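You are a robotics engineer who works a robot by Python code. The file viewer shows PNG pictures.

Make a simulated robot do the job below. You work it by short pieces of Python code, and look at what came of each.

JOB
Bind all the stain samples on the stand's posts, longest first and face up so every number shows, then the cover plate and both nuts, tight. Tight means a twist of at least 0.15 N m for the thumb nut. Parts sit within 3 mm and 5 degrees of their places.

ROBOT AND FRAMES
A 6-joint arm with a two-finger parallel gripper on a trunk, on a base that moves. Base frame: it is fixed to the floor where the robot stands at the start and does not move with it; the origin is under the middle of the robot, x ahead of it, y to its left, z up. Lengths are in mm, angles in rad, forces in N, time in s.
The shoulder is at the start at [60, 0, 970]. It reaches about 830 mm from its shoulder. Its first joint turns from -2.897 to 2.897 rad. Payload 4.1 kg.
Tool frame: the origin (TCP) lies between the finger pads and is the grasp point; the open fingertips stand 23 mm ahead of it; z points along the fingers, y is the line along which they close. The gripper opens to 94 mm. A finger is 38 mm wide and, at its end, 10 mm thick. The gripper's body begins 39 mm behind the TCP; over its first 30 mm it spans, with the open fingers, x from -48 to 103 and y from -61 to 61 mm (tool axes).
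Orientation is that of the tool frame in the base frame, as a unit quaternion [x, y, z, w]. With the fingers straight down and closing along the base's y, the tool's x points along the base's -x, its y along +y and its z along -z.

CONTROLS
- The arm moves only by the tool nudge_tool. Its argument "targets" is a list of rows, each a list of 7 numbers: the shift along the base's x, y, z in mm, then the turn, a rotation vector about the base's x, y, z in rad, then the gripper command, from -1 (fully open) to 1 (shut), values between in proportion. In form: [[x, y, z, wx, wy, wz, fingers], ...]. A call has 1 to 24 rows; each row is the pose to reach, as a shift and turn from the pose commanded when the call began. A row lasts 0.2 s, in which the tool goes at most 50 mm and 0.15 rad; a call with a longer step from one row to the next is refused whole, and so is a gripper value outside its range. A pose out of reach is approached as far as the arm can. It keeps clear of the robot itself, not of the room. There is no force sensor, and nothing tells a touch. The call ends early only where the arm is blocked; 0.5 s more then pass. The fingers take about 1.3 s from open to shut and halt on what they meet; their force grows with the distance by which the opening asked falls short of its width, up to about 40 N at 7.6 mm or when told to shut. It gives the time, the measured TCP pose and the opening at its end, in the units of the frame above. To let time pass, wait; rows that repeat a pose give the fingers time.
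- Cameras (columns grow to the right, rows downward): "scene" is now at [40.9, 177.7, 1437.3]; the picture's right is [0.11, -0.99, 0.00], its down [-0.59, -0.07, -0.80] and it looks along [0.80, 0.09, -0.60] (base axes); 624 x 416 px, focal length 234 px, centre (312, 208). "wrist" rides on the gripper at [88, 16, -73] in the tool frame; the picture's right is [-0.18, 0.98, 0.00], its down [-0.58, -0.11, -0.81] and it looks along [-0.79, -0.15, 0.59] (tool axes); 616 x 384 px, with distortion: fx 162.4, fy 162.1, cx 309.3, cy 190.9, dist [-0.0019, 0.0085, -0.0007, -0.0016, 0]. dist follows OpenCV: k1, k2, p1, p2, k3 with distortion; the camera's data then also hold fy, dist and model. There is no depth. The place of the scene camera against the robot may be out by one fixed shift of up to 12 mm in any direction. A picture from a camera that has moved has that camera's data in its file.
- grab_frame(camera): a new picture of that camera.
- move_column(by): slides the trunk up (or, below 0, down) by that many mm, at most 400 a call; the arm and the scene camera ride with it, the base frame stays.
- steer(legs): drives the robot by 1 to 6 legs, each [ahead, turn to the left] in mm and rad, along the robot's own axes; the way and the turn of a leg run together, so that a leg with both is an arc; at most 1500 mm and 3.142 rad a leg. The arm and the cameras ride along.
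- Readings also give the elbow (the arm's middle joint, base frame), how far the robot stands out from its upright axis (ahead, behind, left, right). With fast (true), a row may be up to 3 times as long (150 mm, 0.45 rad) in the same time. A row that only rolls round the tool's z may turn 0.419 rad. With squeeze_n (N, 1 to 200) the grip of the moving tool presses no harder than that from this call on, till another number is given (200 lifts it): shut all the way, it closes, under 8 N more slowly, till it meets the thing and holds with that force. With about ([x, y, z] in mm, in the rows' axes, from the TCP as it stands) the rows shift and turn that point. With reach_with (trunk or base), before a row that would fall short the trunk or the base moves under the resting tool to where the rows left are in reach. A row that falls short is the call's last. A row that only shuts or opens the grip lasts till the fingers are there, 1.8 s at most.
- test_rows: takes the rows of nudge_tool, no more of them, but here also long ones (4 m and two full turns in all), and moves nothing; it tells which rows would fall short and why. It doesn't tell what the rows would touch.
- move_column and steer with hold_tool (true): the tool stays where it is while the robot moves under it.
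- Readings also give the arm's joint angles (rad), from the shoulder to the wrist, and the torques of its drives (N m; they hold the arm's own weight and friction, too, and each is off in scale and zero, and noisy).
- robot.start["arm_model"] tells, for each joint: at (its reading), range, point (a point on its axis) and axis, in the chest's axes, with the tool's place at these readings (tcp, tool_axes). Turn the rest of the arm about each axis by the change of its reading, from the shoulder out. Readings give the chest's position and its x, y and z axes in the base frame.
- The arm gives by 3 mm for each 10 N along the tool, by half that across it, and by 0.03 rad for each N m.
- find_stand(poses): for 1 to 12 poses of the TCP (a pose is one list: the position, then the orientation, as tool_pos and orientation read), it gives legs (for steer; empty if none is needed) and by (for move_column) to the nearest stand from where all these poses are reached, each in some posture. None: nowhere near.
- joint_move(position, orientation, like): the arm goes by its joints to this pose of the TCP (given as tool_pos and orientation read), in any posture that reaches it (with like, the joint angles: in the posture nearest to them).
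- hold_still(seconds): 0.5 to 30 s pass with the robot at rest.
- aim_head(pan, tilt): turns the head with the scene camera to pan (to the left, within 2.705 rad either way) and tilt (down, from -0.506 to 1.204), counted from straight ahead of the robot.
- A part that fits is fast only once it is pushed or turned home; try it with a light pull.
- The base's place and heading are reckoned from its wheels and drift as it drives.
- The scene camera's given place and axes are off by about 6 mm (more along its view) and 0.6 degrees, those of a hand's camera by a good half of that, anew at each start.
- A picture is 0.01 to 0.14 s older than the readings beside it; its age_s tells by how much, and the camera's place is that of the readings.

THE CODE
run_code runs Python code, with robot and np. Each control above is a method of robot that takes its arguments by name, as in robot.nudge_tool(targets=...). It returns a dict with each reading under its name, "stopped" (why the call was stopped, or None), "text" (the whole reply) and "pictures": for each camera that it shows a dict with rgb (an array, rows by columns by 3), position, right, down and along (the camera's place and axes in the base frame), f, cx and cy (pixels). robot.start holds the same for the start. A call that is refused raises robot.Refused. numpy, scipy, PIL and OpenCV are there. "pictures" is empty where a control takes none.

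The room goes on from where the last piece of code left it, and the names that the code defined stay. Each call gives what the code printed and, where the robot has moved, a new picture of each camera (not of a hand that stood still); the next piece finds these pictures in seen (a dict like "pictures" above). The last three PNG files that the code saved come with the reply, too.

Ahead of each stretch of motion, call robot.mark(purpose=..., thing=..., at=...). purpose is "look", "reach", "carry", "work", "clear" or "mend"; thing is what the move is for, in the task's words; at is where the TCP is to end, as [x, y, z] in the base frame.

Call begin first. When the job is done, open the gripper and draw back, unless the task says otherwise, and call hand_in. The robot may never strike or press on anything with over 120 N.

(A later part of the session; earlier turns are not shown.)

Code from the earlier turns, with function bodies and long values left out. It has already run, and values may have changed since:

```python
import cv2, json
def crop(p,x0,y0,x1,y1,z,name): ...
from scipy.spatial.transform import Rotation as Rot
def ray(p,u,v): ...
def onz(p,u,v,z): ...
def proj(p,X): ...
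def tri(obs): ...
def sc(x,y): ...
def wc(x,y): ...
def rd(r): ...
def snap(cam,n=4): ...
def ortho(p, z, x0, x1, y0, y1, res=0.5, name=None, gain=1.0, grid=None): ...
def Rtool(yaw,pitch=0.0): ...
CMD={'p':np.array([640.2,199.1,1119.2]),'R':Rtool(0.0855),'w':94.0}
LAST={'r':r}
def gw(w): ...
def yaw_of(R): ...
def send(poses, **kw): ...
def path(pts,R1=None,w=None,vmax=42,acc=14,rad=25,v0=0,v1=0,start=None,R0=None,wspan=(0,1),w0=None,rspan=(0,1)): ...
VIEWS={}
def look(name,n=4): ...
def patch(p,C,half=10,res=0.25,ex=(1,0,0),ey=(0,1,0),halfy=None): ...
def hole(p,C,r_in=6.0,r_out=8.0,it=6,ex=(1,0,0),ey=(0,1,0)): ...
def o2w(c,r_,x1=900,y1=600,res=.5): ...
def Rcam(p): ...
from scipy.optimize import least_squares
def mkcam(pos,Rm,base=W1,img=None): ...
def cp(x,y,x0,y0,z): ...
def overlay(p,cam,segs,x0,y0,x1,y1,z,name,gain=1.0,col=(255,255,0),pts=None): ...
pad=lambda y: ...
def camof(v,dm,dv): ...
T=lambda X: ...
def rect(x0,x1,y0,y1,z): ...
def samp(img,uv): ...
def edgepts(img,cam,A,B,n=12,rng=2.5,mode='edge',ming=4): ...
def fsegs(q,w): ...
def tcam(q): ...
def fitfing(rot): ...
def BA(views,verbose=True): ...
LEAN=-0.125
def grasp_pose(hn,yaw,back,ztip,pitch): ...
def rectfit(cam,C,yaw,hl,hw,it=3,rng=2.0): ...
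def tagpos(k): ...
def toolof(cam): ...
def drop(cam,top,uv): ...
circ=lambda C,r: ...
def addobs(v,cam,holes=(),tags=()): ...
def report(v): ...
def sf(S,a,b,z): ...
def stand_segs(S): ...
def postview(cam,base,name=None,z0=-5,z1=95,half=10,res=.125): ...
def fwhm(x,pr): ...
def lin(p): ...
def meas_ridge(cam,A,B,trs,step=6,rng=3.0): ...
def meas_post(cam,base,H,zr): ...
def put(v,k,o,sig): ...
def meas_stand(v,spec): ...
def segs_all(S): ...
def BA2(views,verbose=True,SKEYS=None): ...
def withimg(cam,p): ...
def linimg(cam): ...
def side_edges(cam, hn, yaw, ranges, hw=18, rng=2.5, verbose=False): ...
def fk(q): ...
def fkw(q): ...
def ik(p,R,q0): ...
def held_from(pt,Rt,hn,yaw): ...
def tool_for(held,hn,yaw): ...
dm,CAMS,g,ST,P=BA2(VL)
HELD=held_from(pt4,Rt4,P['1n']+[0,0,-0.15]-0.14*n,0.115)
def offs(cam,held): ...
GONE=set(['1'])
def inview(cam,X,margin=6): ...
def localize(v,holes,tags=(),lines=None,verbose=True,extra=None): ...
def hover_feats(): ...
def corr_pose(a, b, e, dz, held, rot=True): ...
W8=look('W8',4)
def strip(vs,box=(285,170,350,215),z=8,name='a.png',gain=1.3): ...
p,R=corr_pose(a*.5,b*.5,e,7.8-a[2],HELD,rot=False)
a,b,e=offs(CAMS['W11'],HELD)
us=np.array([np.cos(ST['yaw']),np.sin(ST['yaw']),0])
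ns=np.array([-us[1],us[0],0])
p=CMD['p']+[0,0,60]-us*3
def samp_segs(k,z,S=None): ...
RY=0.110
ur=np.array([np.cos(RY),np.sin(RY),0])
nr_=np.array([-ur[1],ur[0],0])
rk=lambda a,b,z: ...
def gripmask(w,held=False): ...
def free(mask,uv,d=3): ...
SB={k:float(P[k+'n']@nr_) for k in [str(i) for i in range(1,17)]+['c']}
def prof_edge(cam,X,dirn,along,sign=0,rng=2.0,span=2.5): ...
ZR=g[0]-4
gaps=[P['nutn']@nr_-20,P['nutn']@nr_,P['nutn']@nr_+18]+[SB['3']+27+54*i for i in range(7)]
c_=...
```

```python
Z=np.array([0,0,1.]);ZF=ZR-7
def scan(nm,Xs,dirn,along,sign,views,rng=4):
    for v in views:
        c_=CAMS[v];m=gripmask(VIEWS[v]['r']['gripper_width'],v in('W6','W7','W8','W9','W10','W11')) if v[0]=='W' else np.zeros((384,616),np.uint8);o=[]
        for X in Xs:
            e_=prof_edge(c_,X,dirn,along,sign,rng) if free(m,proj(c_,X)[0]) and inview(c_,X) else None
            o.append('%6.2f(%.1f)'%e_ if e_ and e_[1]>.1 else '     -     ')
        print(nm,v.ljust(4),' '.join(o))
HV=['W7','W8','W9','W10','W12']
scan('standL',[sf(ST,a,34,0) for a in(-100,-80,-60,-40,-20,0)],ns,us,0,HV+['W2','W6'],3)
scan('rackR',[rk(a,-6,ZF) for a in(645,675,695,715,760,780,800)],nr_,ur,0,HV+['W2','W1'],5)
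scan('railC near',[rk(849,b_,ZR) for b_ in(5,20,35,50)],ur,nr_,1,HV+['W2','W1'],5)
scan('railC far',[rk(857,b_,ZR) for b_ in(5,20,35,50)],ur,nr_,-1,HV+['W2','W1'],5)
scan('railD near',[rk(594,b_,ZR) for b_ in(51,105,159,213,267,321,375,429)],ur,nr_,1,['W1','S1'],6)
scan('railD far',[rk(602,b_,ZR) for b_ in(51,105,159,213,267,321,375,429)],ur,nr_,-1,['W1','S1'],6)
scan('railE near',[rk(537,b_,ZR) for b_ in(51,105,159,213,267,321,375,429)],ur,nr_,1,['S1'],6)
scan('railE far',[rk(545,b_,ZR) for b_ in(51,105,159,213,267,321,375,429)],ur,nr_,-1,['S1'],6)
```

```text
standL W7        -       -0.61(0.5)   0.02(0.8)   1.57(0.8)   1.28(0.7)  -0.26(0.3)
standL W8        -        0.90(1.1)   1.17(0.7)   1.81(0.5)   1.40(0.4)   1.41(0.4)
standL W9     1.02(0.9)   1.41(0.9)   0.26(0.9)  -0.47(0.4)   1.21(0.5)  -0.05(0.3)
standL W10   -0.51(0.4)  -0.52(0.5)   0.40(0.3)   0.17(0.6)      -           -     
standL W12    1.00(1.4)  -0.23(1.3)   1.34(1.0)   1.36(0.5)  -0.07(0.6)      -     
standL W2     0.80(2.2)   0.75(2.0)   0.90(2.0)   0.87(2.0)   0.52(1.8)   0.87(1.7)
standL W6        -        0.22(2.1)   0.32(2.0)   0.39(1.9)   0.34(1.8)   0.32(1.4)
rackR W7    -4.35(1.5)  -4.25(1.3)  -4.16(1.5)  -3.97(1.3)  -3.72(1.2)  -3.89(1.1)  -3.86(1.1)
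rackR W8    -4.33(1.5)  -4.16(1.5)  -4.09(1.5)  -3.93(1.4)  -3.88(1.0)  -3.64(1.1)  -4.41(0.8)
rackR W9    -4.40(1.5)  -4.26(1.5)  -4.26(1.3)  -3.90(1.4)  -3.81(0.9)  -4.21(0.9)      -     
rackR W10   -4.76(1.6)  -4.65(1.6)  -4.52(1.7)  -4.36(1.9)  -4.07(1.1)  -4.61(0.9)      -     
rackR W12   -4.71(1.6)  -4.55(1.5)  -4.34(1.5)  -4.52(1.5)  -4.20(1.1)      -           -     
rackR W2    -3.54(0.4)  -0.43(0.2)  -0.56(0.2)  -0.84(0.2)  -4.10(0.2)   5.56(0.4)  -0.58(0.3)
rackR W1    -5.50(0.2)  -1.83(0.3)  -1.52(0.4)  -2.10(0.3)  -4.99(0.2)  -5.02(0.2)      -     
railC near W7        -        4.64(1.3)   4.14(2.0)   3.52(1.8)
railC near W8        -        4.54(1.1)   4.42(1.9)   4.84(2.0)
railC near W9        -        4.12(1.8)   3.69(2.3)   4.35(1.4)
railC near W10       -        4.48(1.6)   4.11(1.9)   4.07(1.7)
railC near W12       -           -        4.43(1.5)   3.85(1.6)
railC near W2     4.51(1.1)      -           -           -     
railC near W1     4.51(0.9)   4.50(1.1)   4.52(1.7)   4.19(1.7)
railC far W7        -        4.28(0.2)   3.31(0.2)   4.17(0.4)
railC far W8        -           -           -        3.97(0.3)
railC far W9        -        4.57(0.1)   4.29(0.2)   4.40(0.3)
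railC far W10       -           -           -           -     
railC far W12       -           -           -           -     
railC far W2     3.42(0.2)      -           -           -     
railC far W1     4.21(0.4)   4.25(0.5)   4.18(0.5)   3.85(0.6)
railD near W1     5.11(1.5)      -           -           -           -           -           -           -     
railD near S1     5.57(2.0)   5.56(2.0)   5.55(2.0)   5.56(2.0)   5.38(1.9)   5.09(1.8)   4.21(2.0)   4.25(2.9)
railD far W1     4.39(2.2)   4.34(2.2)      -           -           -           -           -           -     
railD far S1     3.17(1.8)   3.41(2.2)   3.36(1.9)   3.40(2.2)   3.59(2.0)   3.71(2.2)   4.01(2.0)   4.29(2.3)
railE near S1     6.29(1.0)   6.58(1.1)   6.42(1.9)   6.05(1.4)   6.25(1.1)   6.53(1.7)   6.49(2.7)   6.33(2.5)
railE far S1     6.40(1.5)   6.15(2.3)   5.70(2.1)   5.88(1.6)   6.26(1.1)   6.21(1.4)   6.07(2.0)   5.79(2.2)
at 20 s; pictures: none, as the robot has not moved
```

```python
LM=[]
allg=[4,14,24,34,44,52]+[105+54*i for i in range(7)]+[483]
for a_,sg in((654.02,1),(661.37,-1),(738.72,1),(746.05,-1),(599.05,1),(606.4,-1),(853.35,1)):
    for b_ in allg[:-1]:
        if a_>850 and not 15<b_<55: continue
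        if a_<610 and b_<50: continue
        LM.append(dict(X=rk(a_-0.001*max(b_-100,0),b_,ZR),d=ur,al=nr_,sg=sg,sig=0.2 if a_<850 and a_>650 else 0.5,b=b_,under=None))
# rail parts that come free when a sample is gone
for k in SB:
    if k=='c': continue
    for a_,sg in (((738.72,1),(746.05,-1)) if int(k)<=8 else ((599.05,1),(606.4,-1),(654.02,1),(661.37,-1))):
        for db in(-10,10): LM.append(dict(X=rk(a_-0.001*max(SB[k]-100,0),SB[k]+db,ZR),d=ur,al=nr_,sg=sg,sig=0.25 if a_>650 else .5,b=SB[k]+db,under=k))
for a_ in(625,645,675,695,715,760,780):
    X=rk(a_,-9.1,824.6);o=[prof_edge(CAMS[v],X,nr_,ur,0,2)[0] for v in HV if inview(CAMS[v],X) and free(gripmask(40),proj(CAMS[v],X)[0],2)]
    if o: print(a_,np.round(o,2));LM.append(dict(X=X+nr_*np.median(o),d=nr_,al=ur,sg=0,sig=0.25,b=-9,under=None))
def slen(k): return 146-8*(int(k)-1) if k!='c' else 14
def syaw(k):
    d=P[k+'f']-P[k+'n'];return float(np.arctan2(d[1],d[0]))
def sample_mask(cam,skip=()):
    m=np.zeros((384,616),np.uint8)
    for k in SB:
        if k in GONE or k in skip: continue
        X=np.array([P[k+'n']+a*ur+b*nr_-[0,0,z] for a in np.linspace(-slen(k)-1,65,12) for b in(-19,19) for z in(0,4)])
        X=X[(X-cam['position'])@cam['along']>25]
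        if len(X)>2:
            uv=proj(cam,X);uv=uv[(np.abs(uv-[308,192])<[900,700]).all(1)]
            if len(uv)>2: cv2.fillConvexPoly(m,cv2.convexHull(np.round(uv).astype(np.int32)),1)
    return m
def gather(cam,v,held,own=None,oL=None):
    gm=gripmask(VIEWS[v]['r']['gripper_width'],held);sm=sample_mask(cam)|gm;pts=[];L=[]
    def clear(X,m,r=7): 
        return inview(cam,X) and all(free(m,q,1) for q in proj(cam,[X+r*np.array(d_) for d_ in((1,0,0),(-1,0,0),(0,1,0),(0,-1,0))]))
    with np.errstate(all='ignore'):
        for k,X in P.items():
            base=k if k.startswith('nut') else k[:-1]
            if base in GONE or base==own or np.linalg.norm(X-cam['position'])>400: continue
            if k[-1]=='t' and not k.startswith('nut'):
                if not clear(X,gm,9): continue
                C,uv,sz=rectfit(cam,X,syaw(base),3.7,5.8)
                if np.isfinite(uv).all() and 6<sz[0]<9.5 and 10.5<sz[1]<13.5: pts.append((k,X,uv))
            elif clear(X,gm):
                C,uv,dia=hole(cam,X)
                if np.isfinite(uv).all() and 5.5<dia<9.5 and np.linalg.norm(C-X)<5: pts.append((k,X,uv))
        for l in LM:
            X=l['X']
            if l['under'] and l['under'] not in GONE: continue
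            if not inview(cam,X) or np.linalg.norm(X-cam['position'])>330: continue
            if not all(free(sm,q,1) for q in proj(cam,[X+3*l['al'],X-3*l['al'],X+3*l['d'],X-3*l['d']])): continue
            e_=prof_edge(cam,X,l['d'],l['al'],l['sg'],2.5)
            if e_ and e_[1]>.25 and abs(e_[0])<2.4: L.append(edge_obs(cam,X,e_[0],l['d'],l['al'],l['sig']))
        if oL:
            A,B=stand_segs(ST)['oL']
            for t,uv,nn in meas_ridge(cam,A,B,[(0,1)],step=8):
                if free(gripmask(VIEWS[v]['r']['gripper_width']),uv,3): L.append((A+(B-A)*t,uv,nn,oL))
    return pts,L
def edge_obs(cam,X,off,d,al,sig):
    uv=proj(cam,X+off*d)[0];t=proj(cam,X+off*d+.1*al)[0]-uv;t/=np.linalg.norm(t);nn=np.array([-t[1],t[0]])
    pm=abs((proj(cam,X+(off+.1)*d)[0]-uv)@nn)/.1
    return (X,uv,nn,float(np.hypot(sig*pm,0.1)))
def own_obs(cam,v,k,hn,yaw,held=False,holes=True):
    u=np.array([np.cos(yaw),np.sin(yaw),0]);n=np.array([-u[1],u[0],0]);gm=gripmask(VIEWS[v]['r']['gripper_width']);pts=[];L=[]
    ok=lambda X,r=6: inview(cam,X) and all(free(gm,q,0) for q in proj(cam,[X+r*d_ for d_ in(u,-u,n,-n)]))
    with np.errstate(all='ignore'):
        for nm,a in(('n',0),('f',50)):
            if holes and ok(hn+a*u):
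                C,uv,dia=hole(cam,hn+a*u)
                if np.isfinite(uv).all() and 5.5<dia<9.8: pts.append((nm,np.array([a,0.]),uv,0.12))
        if k!='c':
            X=hn+25*u
            if ok(X,12):
                C,uv,sz=rectfit(linimg(cam),X,yaw,10,16)
                if np.isfinite(uv).all() and 19<sz[0]<22 and 30.5<sz[1]<33.5: pts.append(('l',np.array([25.05,-.1]),uv,0.12))
            X=hn-(slen(k)-4.2)*u+11.6*n
            if ok(X,9):
                C,uv,sz=rectfit(cam,X,yaw,3.7,5.8)
                if np.isfinite(uv).all() and 6<sz[0]<9.5 and 10.5<sz[1]<13.5: pts.append(('t',np.array([-(slen(k)-4.2),11.6]),uv,0.6))
        for a in np.arange(-slen(k)+14,60,9.):
            for sg in(1,-1):
                X=hn+a*u+sg*18*n
                if (cam['position']-X)@n*sg>6: continue   # side face in view there
                if 8<a<42 and k!='c': continue
                if inview(cam,X,8) and all(free(gm,q,2) for q in proj(cam,[X+3*u,X-3*u])):
                    e_=prof_edge(cam,X,n,u,0,2.0)
                    if e_ and e_[1]>.3 and abs(e_[0])<1.9: o=edge_obs(cam,X,e_[0],n,u,.2);L.append((np.array([a,sg*18.]),)+o[1:])
    return pts,L
def loc(v,held=False,own=None,oL=None,prior=None,verbose=True):
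    x=np.zeros(9);x[:6]=DV0
    if own: hn0=P[own+'n'].copy();y0=SYAW.get(own,syaw(own))
    for it in range(3):
        cam=camof(v,dm,x[:6]);pts,L=gather(cam,v,held,own,oL)
        if own: op,oE=own_obs(cam,v,own,hn0+[x[6],x[7],0],y0+x[8])
        def res(x):
            c=camof(v,dm,x[:6]);e=[(x[:6]-DV0)/[.9,.9,.9,.001,.001,.001],x[6:]/(prior or [.4,.4,.006])]
            if pts: e.append(((proj(c,[p_[1] for p_ in pts])-[p_[2] for p_ in pts])/0.15).ravel())
            if L: e.append(((proj(c,[l[0] for l in L])-[l[1] for l in L])*[l[2] for l in L]).sum(1)/[l[3] for l in L])
            if own:
                yw=y0+x[8];M=np.array([[np.cos(yw),np.sin(yw),0],[-np.sin(yw),np.cos(yw),0]]);o=hn0+[x[6],x[7],0]
                if op: e.append(((proj(c,o+np.array([p_[1] for p_ in op])@M)-[p_[2] for p_ in op])/np.array([p_[3] for p_ in op])[:,None]).ravel())
                if oE: e.append(((proj(c,o+np.array([l[0] for l in oE])@M)-[l[1] for l in oE])*[l[2] for l in oE]).sum(1)/[l[3] for l in oE])
            return np.concatenate(e)
        f=least_squares(res,x,loss='soft_l1',f_scale=1.2,x_scale=[1,1,1,.002,.002,.002,1,1,.005]);x=f.x
    cam=camof(v,dm,x[:6]);CAMS[v]=cam;k9=np.array([1,1,1,1e3,1e3,1e3,1,1,1e3])
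    if verbose:
        print(v,'dv',(x*k9)[:9 if own else 6],'sd',(np.sqrt(np.diag(np.linalg.inv(f.jac.T@f.jac)))*k9)[:6],'rms %.2f'%np.sqrt(np.mean(f.fun**2)),[p_[0] for p_ in pts],len(L),*(([p_[0] for p_ in op],len(oE)) if own else ()));report(v)
    return (cam,hn0+[x[6],x[7],0],y0+x[8]) if own else cam
DV0=np.zeros(6);SYAW={}
GONE=set()
for v in('W3','W4','W5'):
    cam,hn,yw_=loc(v,own='1');pt,Rt=toolof(cam);print('  in tool',Rt.inv().apply(hn-pt),round(yw_-yaw_of(Rt),4))
GONE={'1'}
for v in('W7','W8','W9','W10','W11'):
    offs(loc(v,held=True,oL=0.25),HELD)
```

```text
645 [-0.31 -0.35 -0.34 -0.44 -0.49]
675 [-0.2  -0.14 -0.23 -0.3  -0.36]
695 [-0.15 -0.04 -0.24 -0.12 -0.13]
715 [-0.    0.08  0.16 -0.07 -0.27]
760 [ 0.23  0.11  0.29  0.28 -0.22]
780 [ 0.35  0.15 -0.33]
W3 dv [ 0.85 -1.25  0.08 -1.22  1.02 -0.22  0.06  0.    1.66] sd [0.08 0.09 0.09 0.31 0.71 0.22] rms 0.73 ['2f', '2n', '3n', '3t', '4f', '4n', '5f', '6t', '7f', '7n', '8t', 'nutf', 'nutn'] 20 ['n', 'f', 'l'] 24
W3 vision-cmd [-1.4   1.06 -1.07] [-0.73 -1.47 -2.98] reading-cmd [-0.69  1.33 -0.97]
  in tool [-45.76  -0.78  51.04] 0.004
W4 dv [-0.75  0.71 -0.22  0.88  0.27 -0.56  0.1  -0.11  1.95] sd [0.06 0.07 0.09 0.28 0.64 0.23] rms 0.81 ['2f', '2n', '3n', '4f', '4n', '5f', '6t', '7f', '7n', '8t', 'nutf', 'nutn'] 15 ['n', 'f', 'l'] 13
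W4 vision-cmd [-0.1   0.42 -0.09] [-2.43 -1.55  2.56] reading-cmd [-0.42  0.11 -0.21]
  in tool [-45.39   0.3   24.51] -0.0049
W5 dv [-0.6   0.74 -0.16  0.86  0.03 -0.6   0.16 -0.17  5.98] sd [0.06 0.07 0.09 0.28 0.64 0.22] rms 0.79 ['2f', '2n', '3n', '4f', '4n', '5f', '6t', '7f', '7n', '8t', 'nutf', 'nutn'] 15 ['n', 'f', 'l'] 8
W5 vision-cmd [-0.02  0.56  0.04] [-2.46 -2.21  2.51] reading-cmd [-0.42  0.11 -0.11]
  in tool [-45.31   0.12  24.66] -0.0009
W7 dv [ 0.24  0.27  0.29  0.59 -0.24  0.57] sd [0.16 0.18 0.22 0.91 0.76 0.52] rms 0.43 ['3f', '3n', '3t', '6f', '6n', '6t', 'nutf', 'nutn'] 47
W7 vision-cmd [ 0.69 -1.99  0.38] [ 1.04 -2.18  0.96] reading-cmd [-0.33 -1.18 -0.86]
near hole [ 0.48 -1.75 96.65] far hole [ 0.48 -1.67 96.78] rot mrad [ 0.54 -2.59  1.55]
W8 dv [ 1.85 -0.8  -1.82  0.09 -0.5  -1.02] sd [0.16 0.16 0.22 0.84 0.82 0.54] rms 0.58 ['3f', '3n', '3t', '6f', '6n', '6t', 'nutf', 'nutn'] 49
W8 vision-cmd [ 1.12 -1.52 -0.18] [-1.16 -3.82  1.41] reading-cmd [ 0.99 -0.95 -0.46]
near hole [ 0.58  0.28 92.35] far hole [ 0.58  0.38 92.54] rot mrad [-1.92 -3.8   1.99]
W9 dv [ 0.94 -0.45 -1.03  0.4  -0.55 -0.52] sd [0.15 0.16 0.21 0.83 0.77 0.5 ] rms 0.55 ['3f', '3n', '3t', '6f', '6n', '6t', 'nutf', 'nutn'] 49
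W9 vision-cmd [-0.06 -0.82 -0.62] [-0.79 -2.49  0.29] reading-cmd [-0.2  -0.41 -1.46]
near hole [-0.96  0.79 83.85] far hole [-0.96  0.83 83.98] rot mrad [-1.32 -2.56  0.87]
W10 dv [ 1.33  0.23 -0.69  1.54 -0.36  0.57] sd [0.12 0.11 0.18 0.72 0.7  0.42] rms 0.68 ['3f', '3n', '3t', '6f', '6n', '6t', '8n', 'nutf', 'nutn'] 47
W10 vision-cmd [ 0.8  -0.53 -0.17] [ 0.13 -2.62  1.76] reading-cmd [-0.14 -0.3   0.54]
near hole [ 0.48  0.38 46.32] far hole [ 0.48  0.5  46.46] rot mrad [-0.44 -2.86  2.34]
W11 dv [ 1.13 -0.51 -0.56  0.37 -0.2  -0.12] sd [0.1  0.07 0.12 0.57 0.66 0.36] rms 0.61 ['3n', '3t', '6f', '6n', '8n', 'nutn'] 37
W11 vision-cmd [ 1.33 -0.35  0.08] [ 0.42 -1.91  1.98] reading-cmd [ 0.44 -1.12  0.02]
near hole [0.8  0.24 7.85] far hole [0.8  0.37 7.96] rot mrad [-0.02 -2.21  2.56]
at 20 s; pictures: none, as the robot has not moved
```

```python
NAMES={'1':'black','2':'brown','3':'maroon','4':'red','5':'blue','6':'teak','7':'green','8':'cherry','9':'teal','10':'amber','11':'grey','12':'oak','13':'blush','14':'honey','15':'pine','16':'frost'}
def nm(k): return 'cover plate' if k=='c' else 'stain sample %s (%s)'%(k,NAMES[k])
G={}
def gparams(k):
    # distance behind the near hole, lean, depth of the fingertips' middle under the top face
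    if k!='c' and int(k)<=8: return 45.5,LEAN,4.8
    return float(P[k+'n']@ur-575),0.0,6.0
def pre_rows(k,start=None,R0=None,up=None):
    back,pitch,depth=gparams(k);p,R=grasp_pose(P[k+'n'],0.111,back,g[0]+17,pitch)
    st=CMD['p'] if start is None else start
    zt=max(st[2],p[2]+28) if up is None else up
    pts=([np.r_[st[:2],zt]] if zt-st[2]>8 else [])+[np.r_[p[:2],max(zt-20,p[2]+22)],p]
    return p,path(pts,R,w=44,w0=44,vmax=48,acc=14,rad=35,start=start,R0=R0,rspan=(0.1,.9))
def measure_pre(k):
    v='pre'+k;look(v,4);cam,hn,yw=loc(v,own=k,prior=[1,1,.01]);G[k]=dict(hn=hn,yaw=yw);pt,Rt=toolof(cam)
    print('sample',k,hn,round(yw,4),'in tool',Rt.inv().apply(hn-pt));return v
def show_rack(v,k,name='a.png'):
    h=P[k+'n'];ortho(CAMS[v],g[0],h[0]-150,h[0]+80,h[1]-100,h[1]+100,0.25,name,1.7,20)
k='2'
p,rows=pre_rows(k)
robot.mark(purpose='reach',thing=nm(k),at=list(map(float,p-[0,0,22])))
send(rows);show_rack(measure_pre(k),k)
```

```text
t 23.4 stopped None pos [714.8, 484.7, 876.6] err [-1.13  0.68 -1.86] rot err(mrad) [-3.16  0.49  3.14] w 44.0 tq [-0.77, -23.24, 0.08, -4.17, 0.0, -0.16, 0.01]
pre2 dv [-0.69  0.58 -0.62 -0.41  0.04 -0.11  0.17  0.31  0.21] sd [0.11 0.17 0.15 0.61 0.78 0.39] rms 0.96 ['3n', '4n', '4t', '6f', '6n', '7t', '8f', '8n', '8t'] 9 ['n', 'f', 'l'] 33
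pre2 vision-cmd [-1.93  0.49 -2.09] [-4.02 -0.02  3.73] reading-cmd [-1.13  0.68 -1.86]
sample 2 [764.16 489.69 838.64] 0.1101 in tool [-45.35  -0.45  43.71]
at 23 s; pictures: scene, wrist, a.png
```

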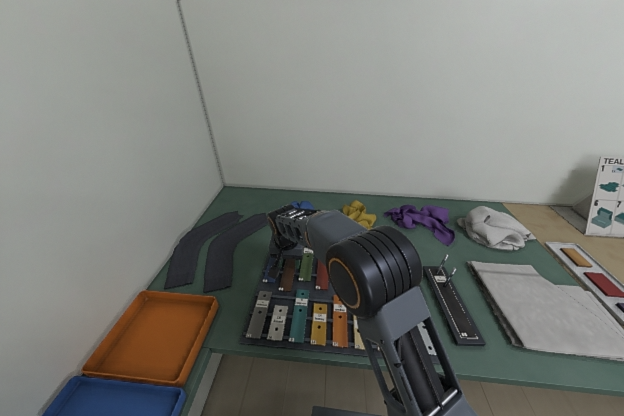

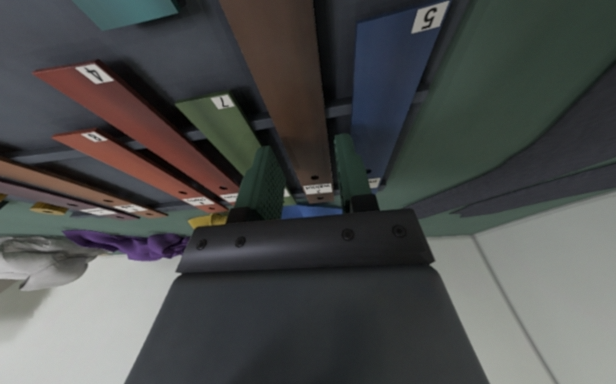

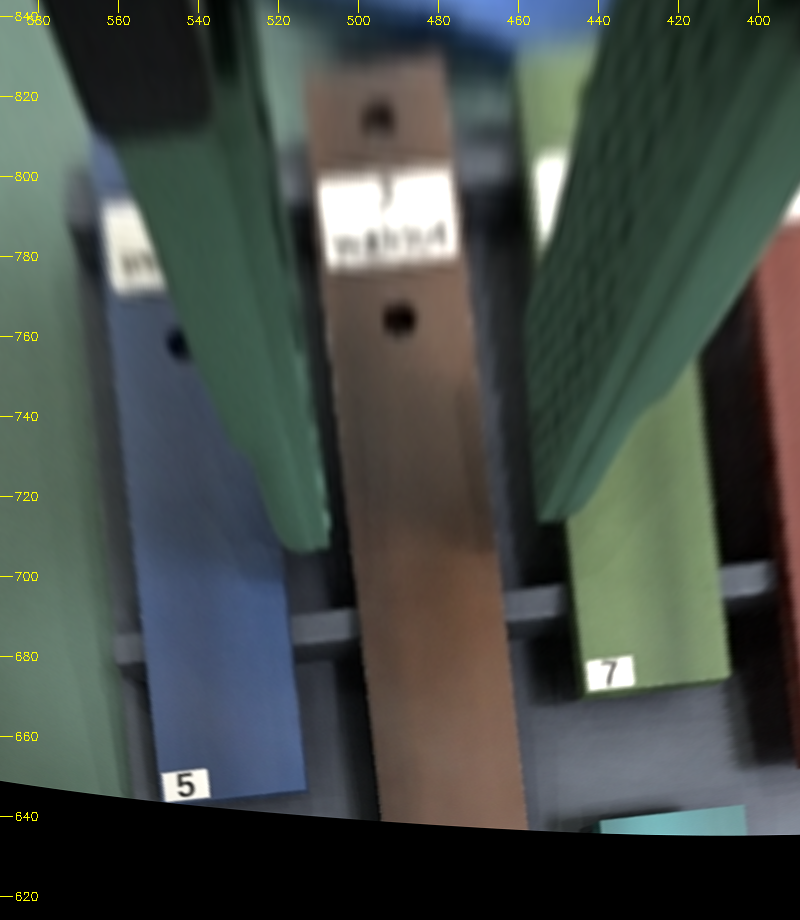

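```python
def do_grasp(k,fac=0.35):
    v='pre'+k;pt,Rt=toolof(CAMS[v]);perr=pt-CMD['p'];rerr=(Rt*CMD['R'].inv()).as_rotvec()
    back,pitch,depth=gparams(k);p,R=grasp_pose(G[k]['hn'],G[k]['yaw'],back,g[0]-depth,pitch)
    robot.mark(purpose='reach',thing=nm(k),at=list(map(float,p)))
    pc=p-fac*perr;Rc=Rot.from_rotvec(-fac*rerr)*R;p0=CMD['p'].copy();R0=CMD['R'];rv=(Rc*R0.inv()).as_rotvec()
    rows=[(p0+(pc-p0)*np.array([min(1,f*1.6),min(1,f*1.6),f]),Rot.from_rotvec(rv*min(1,f*1.6))*R0,44) for f in(.3,.68,.92,1)]
    send(rows+[(pc,Rc,0)],squeeze_n=25)
    v='grip'+k;look(v,4);P0=P[k+'n'].copy();P[k+'n']=G[k]['hn'].copy();SYAW[k]=G[k]['yaw']
    cam,hn,yw=loc(v,own=k,prior=[.25,1.,.01]);P[k+'n']=P0
    pt,Rt=toolof(cam);G[k].update(cam=cam,hg=hn,yg=yw);held=held_from(pt,Rt,hn,yw);G[k]['held']=held
    F=pt+Rt.apply([0,0,23]);print('in tool',held[0],'yaw in tool %.4f'%(yw-yaw_of(Rt)),'depth %.2f'%(g[0]-F[2]),'shift',hn-G[k]['hn'])
    G[k]['lab']=label_now(k,v)
    return held
def label_now(k,v):
    q=G[k];u=np.array([np.cos(q['yg']),np.sin(q['yg']),0]);n=np.array([-u[1],u[0],0]);c_=withimg(q['cam'],VIEWS[v])
    if k=='c': return np.zeros(2)
    lb,_,sz=rectfit(linimg(c_),q['hg']+25*u,q['yg'],10,16);o=np.array([(lb-q['hg'])@u,(lb-q['hg'])@n]);print('label',o,np.round(sz,1));return o
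HELD=do_grasp(k);show_rack('grip'+k,k)
```

```text
t 25.4 stopped None pos [716.8, 482.9, 855.2] err [ 0.04 -1.3  -2.19] rot err(mrad) [-0.2   2.85 -2.47] w 35.1 tq [-1.6, -22.37, -0.23, -4.77, -0.11, -0.08, 0.05]
grip2 dv [-0.75  0.36 -0.92  0.23 -0.32  0.06  0.01 -0.59 -0.18] sd [0.09 0.16 0.13 0.51 0.71 0.37] rms 0.72 ['3n', '4n', '4t', '6f', '6n', '7t', '8n', '8t'] 6 ['n', 'f'] 13
grip2 vision-cmd [-1.35 -0.68 -1.28] [ 1.43  1.29 -2.13] reading-cmd [ 0.04 -1.3  -2.19]
in tool [-46.53   0.3   23.41] yaw in tool 0.0036 depth 5.35 shift [ 0.01 -0.59  0.  ]
label [25.06 -0.11] [21.3 32.2]
at 25 s; pictures: scene, wrist, a.png
```

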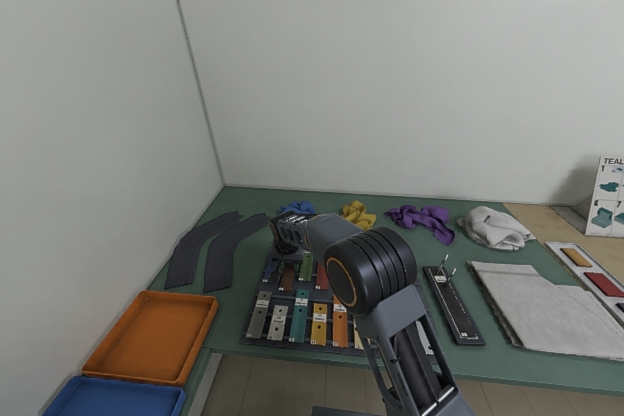

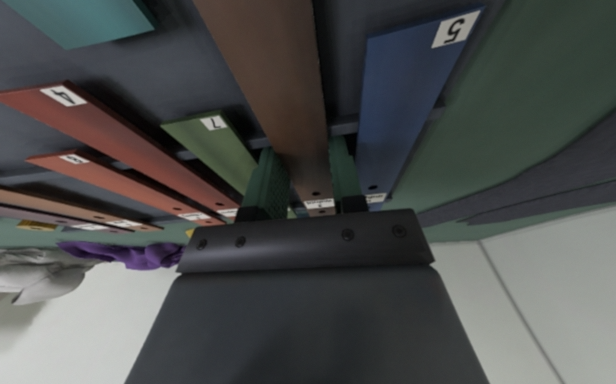

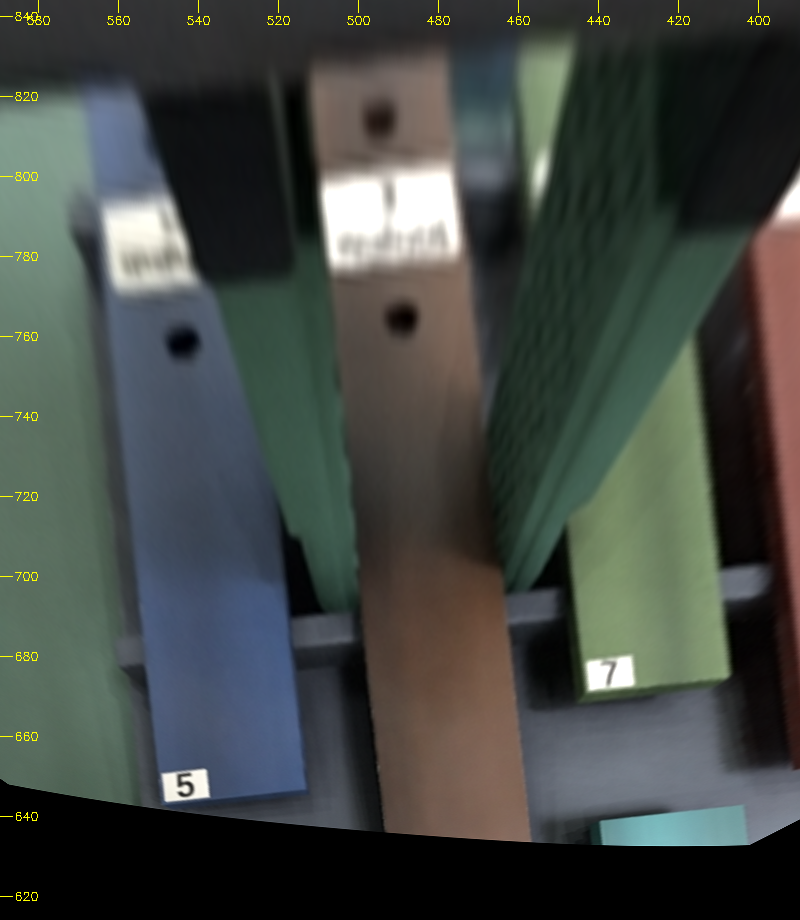

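```python
HERR=np.array([0.6,-1.4,0.]);HROT=np.array([0,-0.0025,0.001]);HH=[]
def do_carry(k):
    global HELD
    HELD=G[k]['held'];GONE.add(k)
    p,R=tool_for(HELD,[ST['x'],ST['y'],ST['z']+94.5],ST['yaw']);n_=int(k) if k!='c' else 17
    robot.mark(purpose='carry',thing=nm(k),at=list(map(float,p-[0,0,94.5-4*n_-4])))
    p=p-HERR;R=Rot.from_rotvec(-HROT)*R
    top=p+[0,0,12];up=CMD['p']+[0,0,55];d=top-up;d[2]=0;L=np.linalg.norm(d);d/=L
    if L<190: up=np.r_[CMD['p'][:2],top[2]];pts=[up,top,p];rad=[35,14]
    else: pts=[up,top-d*90,top,p];rad=[40,60,14]
    rows=path(pts,R,vmax=46,acc=12,rad=rad,rspan=(.12,.85))
    # end with a short, slow sink
    rows=rows[:-1]+[(p+[0,0,3],R,0),(p,R,0)]
    send(rows);return measure_hover(k,'hov'+k)
def measure_hover(k,v):
    look(v,4);cam=loc(v,held=True,oL=0.3);a,b,e=offs(cam,HELD);lab=label_now(k,v);print('slip',lab-G[k]['lab'])
    G[k]['abe']=(a,b,e);return a,b,e
a,b,e=do_carry(k)
```

```text
t 29.1 stopped None pos [693.6, 0.5, 945.7] err [ 1.5  -0.08 -2.3 ] rot err(mrad) [ 3.99 -0.98  0.35] w 35.1 tq [-0.85, -15.19, -0.14, -4.52, 0.12, -0.07, 0.03]
hov2 dv [ 0.18 -0.53  0.2  -0.09 -0.21  0.9 ] sd [0.15 0.17 0.21 0.85 0.76 0.6 ] rms 0.69 ['3f', '3n', '3t', '6f', '6n', '6t', 'nutf', 'nutn'] 49
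hov2 vision-cmd [ 1.23 -0.09 -1.13] [ 4.2  -1.77 -0.96] reading-cmd [ 1.5  -0.08 -2.3 ]
near hole [ 0.86  1.15 93.37] far hole [ 0.86  1.06 93.37] rot mrad [ 4.26 -0.03 -1.95]
label [25.17 -0.05] [21.1 32.2]
slip [0.11 0.06]
at 29 s; pictures: scene, wrist
```

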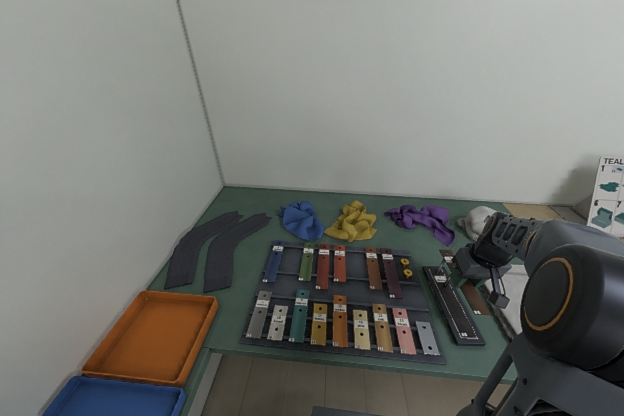

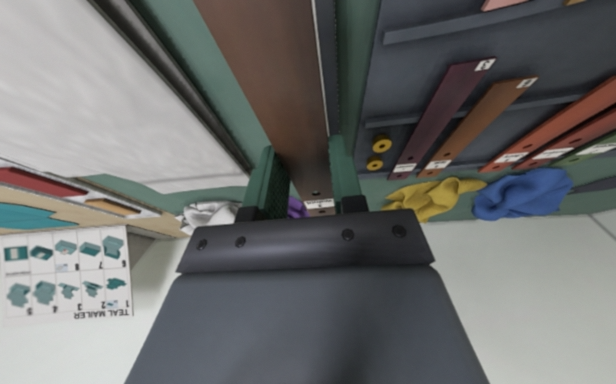

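```python
BIAS=np.array([0.1,0.25,0])
def do_thread(k,fac=0.8):
    a,b,e=G[k]['abe'];p,R=corr_pose((a-BIAS)*fac,(b-BIAS)*fac,e,82.5-a[2],HELD,rot=False)
    z0=CMD['p'][2];dz=p[2]-z0
    send([(np.r_[p[:2],z0+dz*f],R,0) for f in(.08,.3,.62,1)])
    v='thr'+k;a,b,e=measure_hover(k,v);strip(['hov'+k,v],z=10);return a,b,e
a,b,e=do_thread(k)
```

```text
t 30.2 stopped None pos [691.3, 0.0, 935.4] err [-0.33  0.2  -1.73] rot err(mrad) [ 3.99 -0.98  0.35] w 35.1 tq [-1.24, -15.31, -0.11, -4.48, 0.16, -0.1, 0.04]
thr2 dv [ 0.68  0.21 -0.17  0.9  -0.48 -1.65] sd [0.15 0.18 0.22 0.93 0.76 0.55] rms 0.54 ['3f', '3n', '3t', '6f', '6n', '6t', 'nutf', 'nutn'] 49
thr2 vision-cmd [ 0.56  0.12 -0.59] [ 4.24 -1.14 -2.01] reading-cmd [-0.33  0.2  -1.73]
near hole [-0.38  0.75 83.01] far hole [-0.38  0.6  82.98] rot mrad [ 4.42  0.58 -3.01]
label [25.26 -0.03] [21.1 32.2]
slip [0.2  0.08]
at 30 s; pictures: scene, wrist, a.png
```

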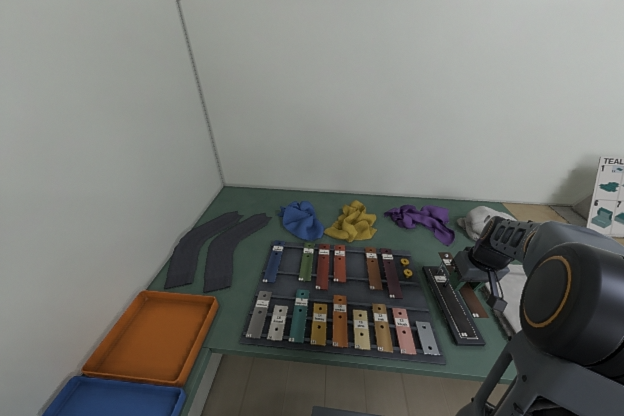

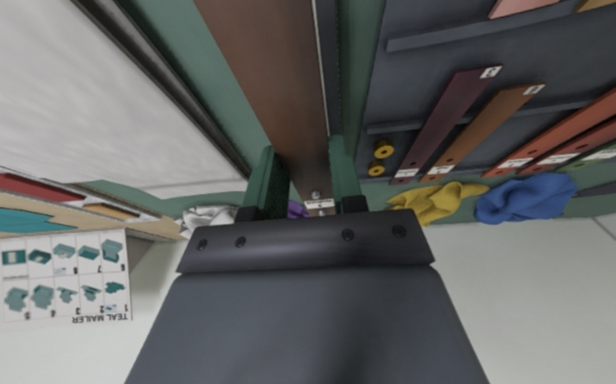

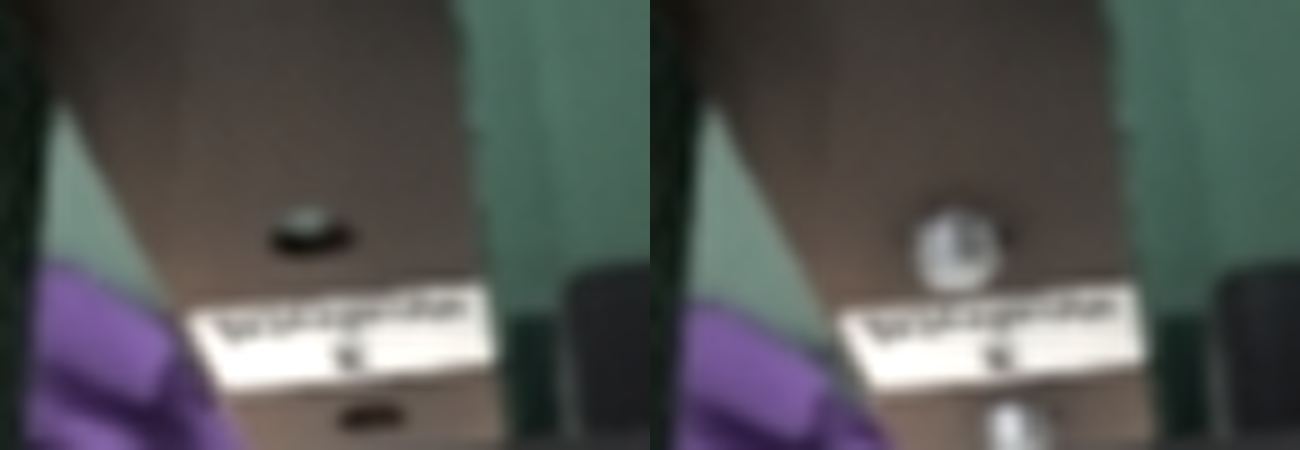

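```python
TH=4.0
def tip_low(held):
    X=held[1].inv().apply(np.array([[19,18,23],[-19,18,23],[19,-18,23],[-19,-18,23]])-held[0]);return -X[:,2].min()
def do_place(k,gap=0.8,wopen=44):
    a,b,e=G[k]['abe'];n_=int(k) if k!='c' else 17
    zt=TH*(n_-1)+tip_low(HELD)+gap
    p,R=corr_pose((a-BIAS)*.5,(b-BIAS)*.5,e,zt-a[2],HELD,rot=False)
    rows=path([p+[0,0,2]],R,vmax=20,acc=7)+[(p,R,0)]
    robot.mark(purpose='carry',thing=nm(k),at=list(map(float,p)))
    send(rows+[(p,R,wopen)])
    v='rel'+k;look(v,4);cam=loc(v,oL=0.3);offs(cam,HELD)
    return v
def stack_top(v,z0):
    # height of the top sample from its label, which lies between the posts
    cam=linimg(CAMS[v]);out=[]
    for db in(-11,11):
        vals=[]
        for da,sg in((15,1),(35,-1)):
            e_=prof_edge(CAMS[v],sf(ST,da,db,z0),us,ns,sg,4.0,2.0);vals.append(e_[0] if e_ else np.nan)
        X=sf(ST,25+np.mean(vals),db,z0);o,d=ray(cam,*proj(cam,X)[0]);t=((sf(ST,25,db,0)-o)@us)/(d@us);out.append((o+t*d)[2]-ST['z'])
    print('stack top',np.round(out,2),'expected',z0);return out
v=do_place(k);stack_top(v,8);stack_top('W12',4);strip(['thr'+k,v],z=10)
```

```text
t 32.5 stopped None pos [690.9, -0.1, 865.5] err [-1.01  0.27 -1.18] rot err(mrad) [ 0.08  0.69 -3.86] w 43.9 tq [-1.06, -16.74, -0.25, -3.97, 0.09, -0.02, 0.01]
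rel2 dv [ 1.57 -1.17 -1.27  0.27  0.58 -0.42] sd [0.11 0.08 0.14 0.58 0.73 0.4 ] rms 0.81 ['3n', '3t', '6f', '6n', '8n', 'nutn'] 37
rel2 vision-cmd [ 0.89  0.32 -0.64] [ 1.03  1.9  -2.06] reading-cmd [-1.01  0.27 -1.18]
near hole [ 0.16  0.62 12.33] far hole [ 0.16  0.47 12.13] rot mrad [ 1.8   4.14 -3.06]
stack top [7.47 7.71] expected 8
stack top [3.85 3.87] expected 4
at 33 s; pictures: scene, wrist, a.png
```

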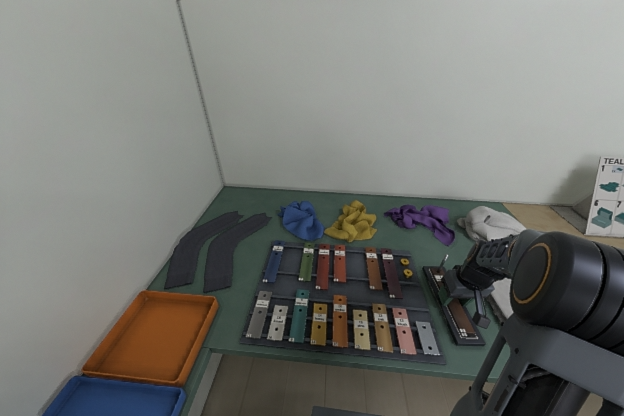

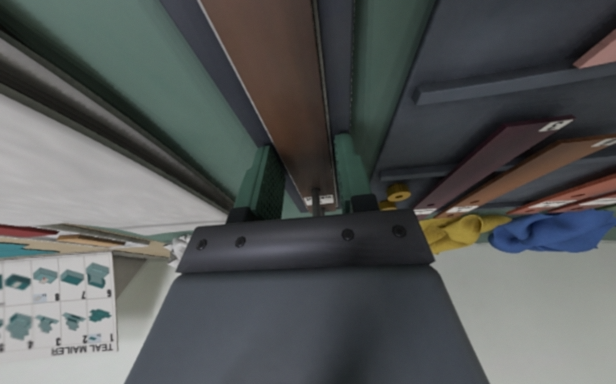

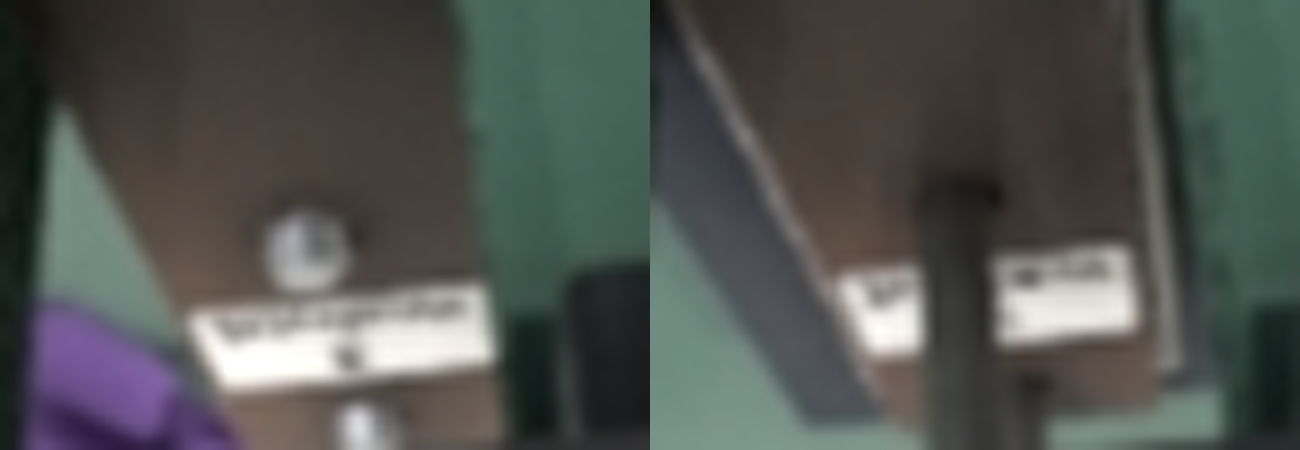

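```python
def clearance(rows,w_held=None):
    pts=np.array([sf(ST,a,0,z) for a in(0,50) for z in np.arange(20,87.1,3)]);best=1e9;prev=(CMD['p'],CMD['R'],CMD['w']);out=[]
    for row in rows:
        m=1e9
        for f in(.25,.5,.75,1):
            p=prev[0]+(row[0]-prev[0])*f;R=row[1];w=row[2] if row[2]>0 else 35;X=R.inv().apply(pts-p)
            for lo,hi in(([-19,w/2,-39],[19,w/2+15,23]),([-19,-w/2-15,-39],[19,-w/2,23]),([-48,-61,-110],[103,61,-39])):
                dd=np.maximum(np.maximum(np.array(lo)-X,X-np.array(hi)),0);m=min(m,np.linalg.norm(dd,axis=1).min()-4)
        out.append(round(m,1));prev=row
    return out
def leave_pts(p_end,straddle):
    F=CMD['p']+CMD['R'].apply([0,0,23]);dz=CMD['p'][2]-F[2]
    if straddle:
        zt=ST['z']+87+16+dz;up=np.r_[CMD['p'][:2],zt];return [up],[14]
    zt=max(CMD['p'][2]+35,g[0]+55+dz);up=np.r_[CMD['p'][:2],zt]-us*3
    return [up,up+ns*60+[0,0,4]],[25,30]
def do_pre(k,straddle=False):
    back,pitch,depth=gparams(k);p,R=grasp_pose(P[k+'n'],0.111,back,g[0]+17,pitch);p=p+[0.7,0,0.8]
    pts,rad=leave_pts(p,straddle)
    rows=path(pts+[p+[0,0,24],p],R,w=44,w0=44,vmax=46,acc=13,rad=rad+[30],rspan=(0.2,.9))
    cl=clearance(rows);print('clearance',cl[:9]);assert min(cl)>0.8
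    robot.mark(purpose='reach',thing=nm(k),at=list(map(float,p-[0,0,22])))
    send(rows);v=measure_pre(k);show_rack(v,k)
k='3';do_pre(k)
```

```text
clearance [np.float64(3.2), np.float64(7.4), np.float64(27.2), np.float64(25.1), np.float64(38.5), np.float64(55.5), np.float64(73.5), np.float64(81.9)]
t 34.6 stopped None pos [755.2, 160.3, 880.1] err [ 2.48 -1.35  0.84] rot err(mrad) [-1.03  2.73 -0.83] w 43.9 tq [-1.51, -17.94, -0.03, -4.28, 0.11, -0.14, 0.04]
pre3 dv [-0.74  0.84  0.05 -0.4   0.55 -1.49  0.26 -0.01  6.95] sd [0.13 0.27 0.21 0.68 0.94 0.6 ] rms 0.51 ['4f', '4n', '7f', '8f', '8n'] 23 ['n', 'f', 'l'] 22
pre3 vision-cmd [ 1.96 -1.77  1.36] [-1.57  2.2  -1.81] reading-cmd [ 2.48 -1.35  0.84]
sample 3 [800.35 167.   838.64] 0.1099 in tool [-40.69   2.16  47.31]
at 35 s; pictures: scene, wrist, a.png
```

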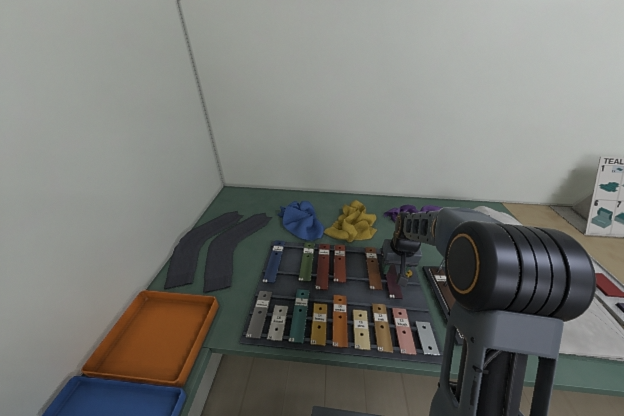

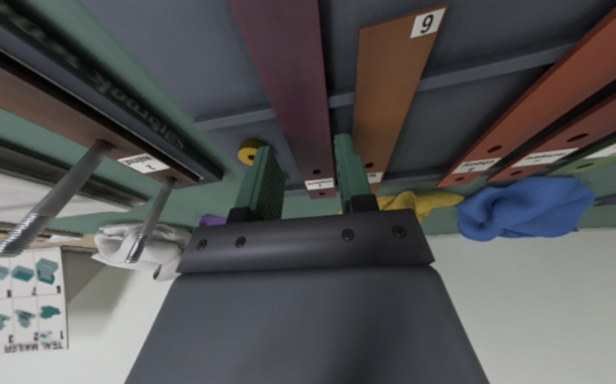

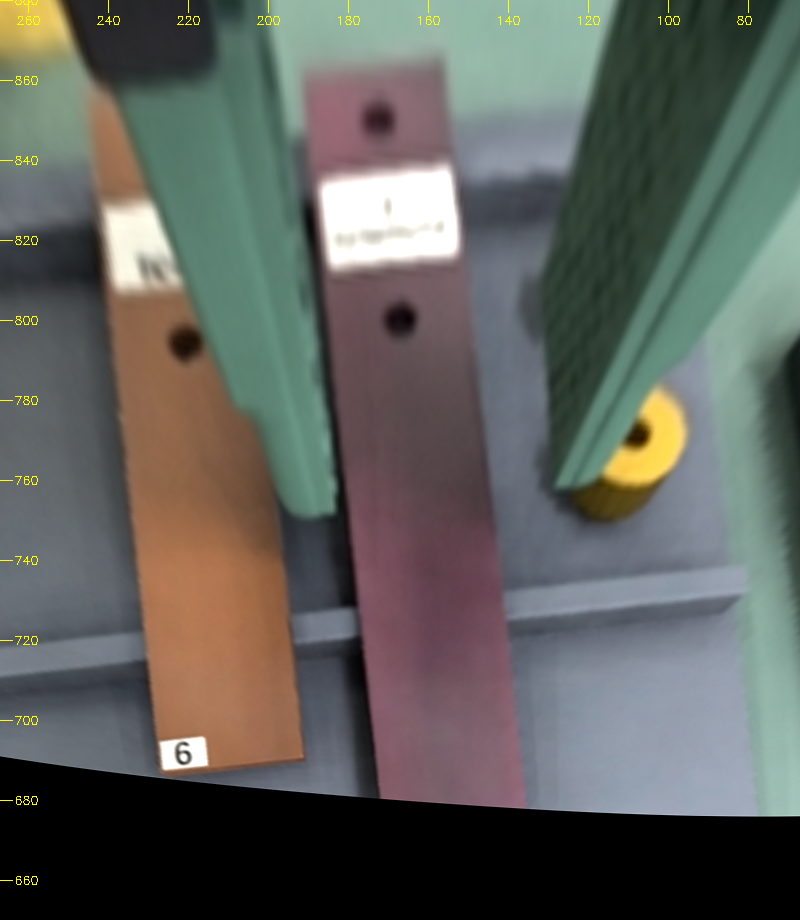

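```python
def grasp_ok(k):
    h=G[k]['held'];w=LAST['r']['gripper_width'];return 33.5<w<36.5 and abs(h[0][1])<1.0 and 5.0<tip_low(h)<9.5
HELD=do_grasp(k,0.45);assert grasp_ok(k)
HERR=np.array([0.8,-0.7,-0.3]);HROT=np.array([0.001,-0.002,0])
a,b,e=do_carry(k)
```

```text
t 36.7 stopped None pos [751.9, 160.6, 856.3] err [ 0.51 -1.9   0.25] rot err(mrad) [ 0.36  1.84 -0.38] w 34.8 tq [-1.14, -18.67, -0.02, -3.98, -0.07, -0.09, 0.06]
grip3 dv [-1.31  0.52 -0.26  0.89  0.23  1.    0.15 -0.06  0.41] sd [0.1  0.15 0.18 0.57 0.85 0.47] rms 0.73 ['4f', '6t', '8f', '8n'] 21 ['n', 'f', 'l'] 12
grip3 vision-cmd [ 0.76 -1.05 -0.51] [-1.23  2.75 -1.16] reading-cmd [ 0.51 -1.9   0.25]
in tool [-46.22   0.18  22.75] yaw in tool 0.0007 depth 5.92 shift [ 0.15 -0.06  0.  ]
label [25.31 -0.15] [20.4 32.3]
t 39.0 stopped None pos [692.1, 0.4, 947.7] err [-0.19  0.38 -0.04] rot err(mrad) [ 1.93  2.73 -1.52] w 34.8 tq [-1.38, -15.47, 0.13, -4.57, -0.06, -0.12, 0.12]
hov3 dv [ 1.36 -0.97 -0.73  0.56  0.26 -0.41] sd [0.16 0.18 0.25 0.91 0.83 0.58] rms 0.62 ['6f', '6n', '6t', 'nutf', 'nutn'] 55
hov3 vision-cmd [ 0.19  0.16 -0.57] [ 0.74  2.17 -3.31] reading-cmd [-0.19  0.38 -0.04]
near hole [-0.52  0.81 94.03] far hole [-0.52  0.64 93.82] rot mrad [ 0.5   4.14 -3.31]
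label [25.41 -0.11] [20.6 32.4]
slip [0.1  0.03]
at 39 s; pictures: scene, wrist
```

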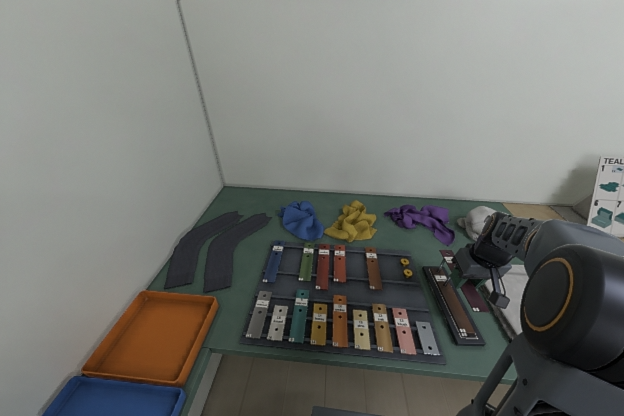

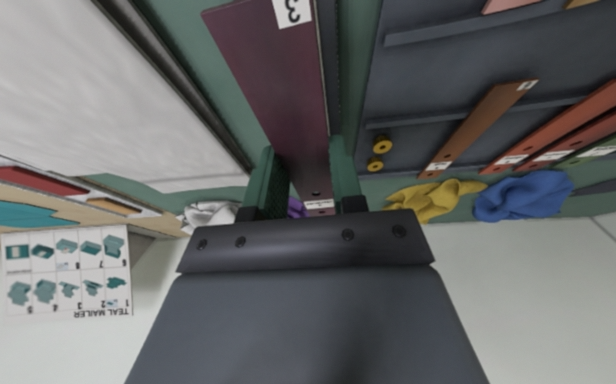

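```python
def threaded(k):
    a,b,e=G[k]['abe'];sl=label_now(k,'thr'+k)-G[k]['lab'];return a[2]<84.5 and np.abs(sl).max()<1.0
a,b,e=do_thread(k);assert threaded(k)
v=do_place(k);stack_top(v,12);strip(['hov'+k,'thr'+k,v],z=7)
```

```text
t 40.2 stopped None pos [694.1, -0.4, 933.2] err [ 1.25 -0.13 -3.  ] rot err(mrad) [ 0.06  2.56 -3.63] w 34.8 tq [-1.05, -15.65, -0.07, -4.4, 0.05, -0.15, 0.02]
thr3 dv [ 1.08  0.22 -0.27  0.5   1.74  1.06] sd [0.18 0.17 0.28 0.86 1.1  0.6 ] rms 0.64 ['6f', '6n', '6t', 'nutf', 'nutn'] 56
thr3 vision-cmd [ 0.95 -0.18 -1.4 ] [ 0.24  2.41 -3.23] reading-cmd [ 1.25 -0.13 -3.  ]
near hole [ 0.66 -0.05 81.65] far hole [ 0.66 -0.22 81.43] rot mrad [ 0.05  4.47 -3.22]
label [25.65 -0.13] [21.  32.4]
slip [0.34 0.02]
label [25.65 -0.13] [21.  32.4]
t 42.4 stopped None pos [692.7, -0.8, 870.3] err [ 0.16 -0.67 -1.31] rot err(mrad) [-3.8  -1.79  0.09] w 44.3 tq [-1.32, -16.0, -0.04, -3.75, 0.05, -0.13, 0.02]
rel3 dv [ 0.79 -0.44  0.12  0.48  0.46  0.8 ] sd [0.15 0.08 0.24 0.64 0.95 0.47] rms 0.78 ['6f', '6n', '8n', 'nutn'] 43
rel3 vision-cmd [ 0.24 -0.29 -0.73] [-4.95 -0.63  1.  ] reading-cmd [ 0.16 -0.67 -1.31]
near hole [-0.3   0.27 17.83] far hole [-0.3   0.32 17.71] rot mrad [-5.61  2.42  1.  ]
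stack top [11.14   nan] expected 12
at 42 s; pictures: scene, wrist, a.png
```

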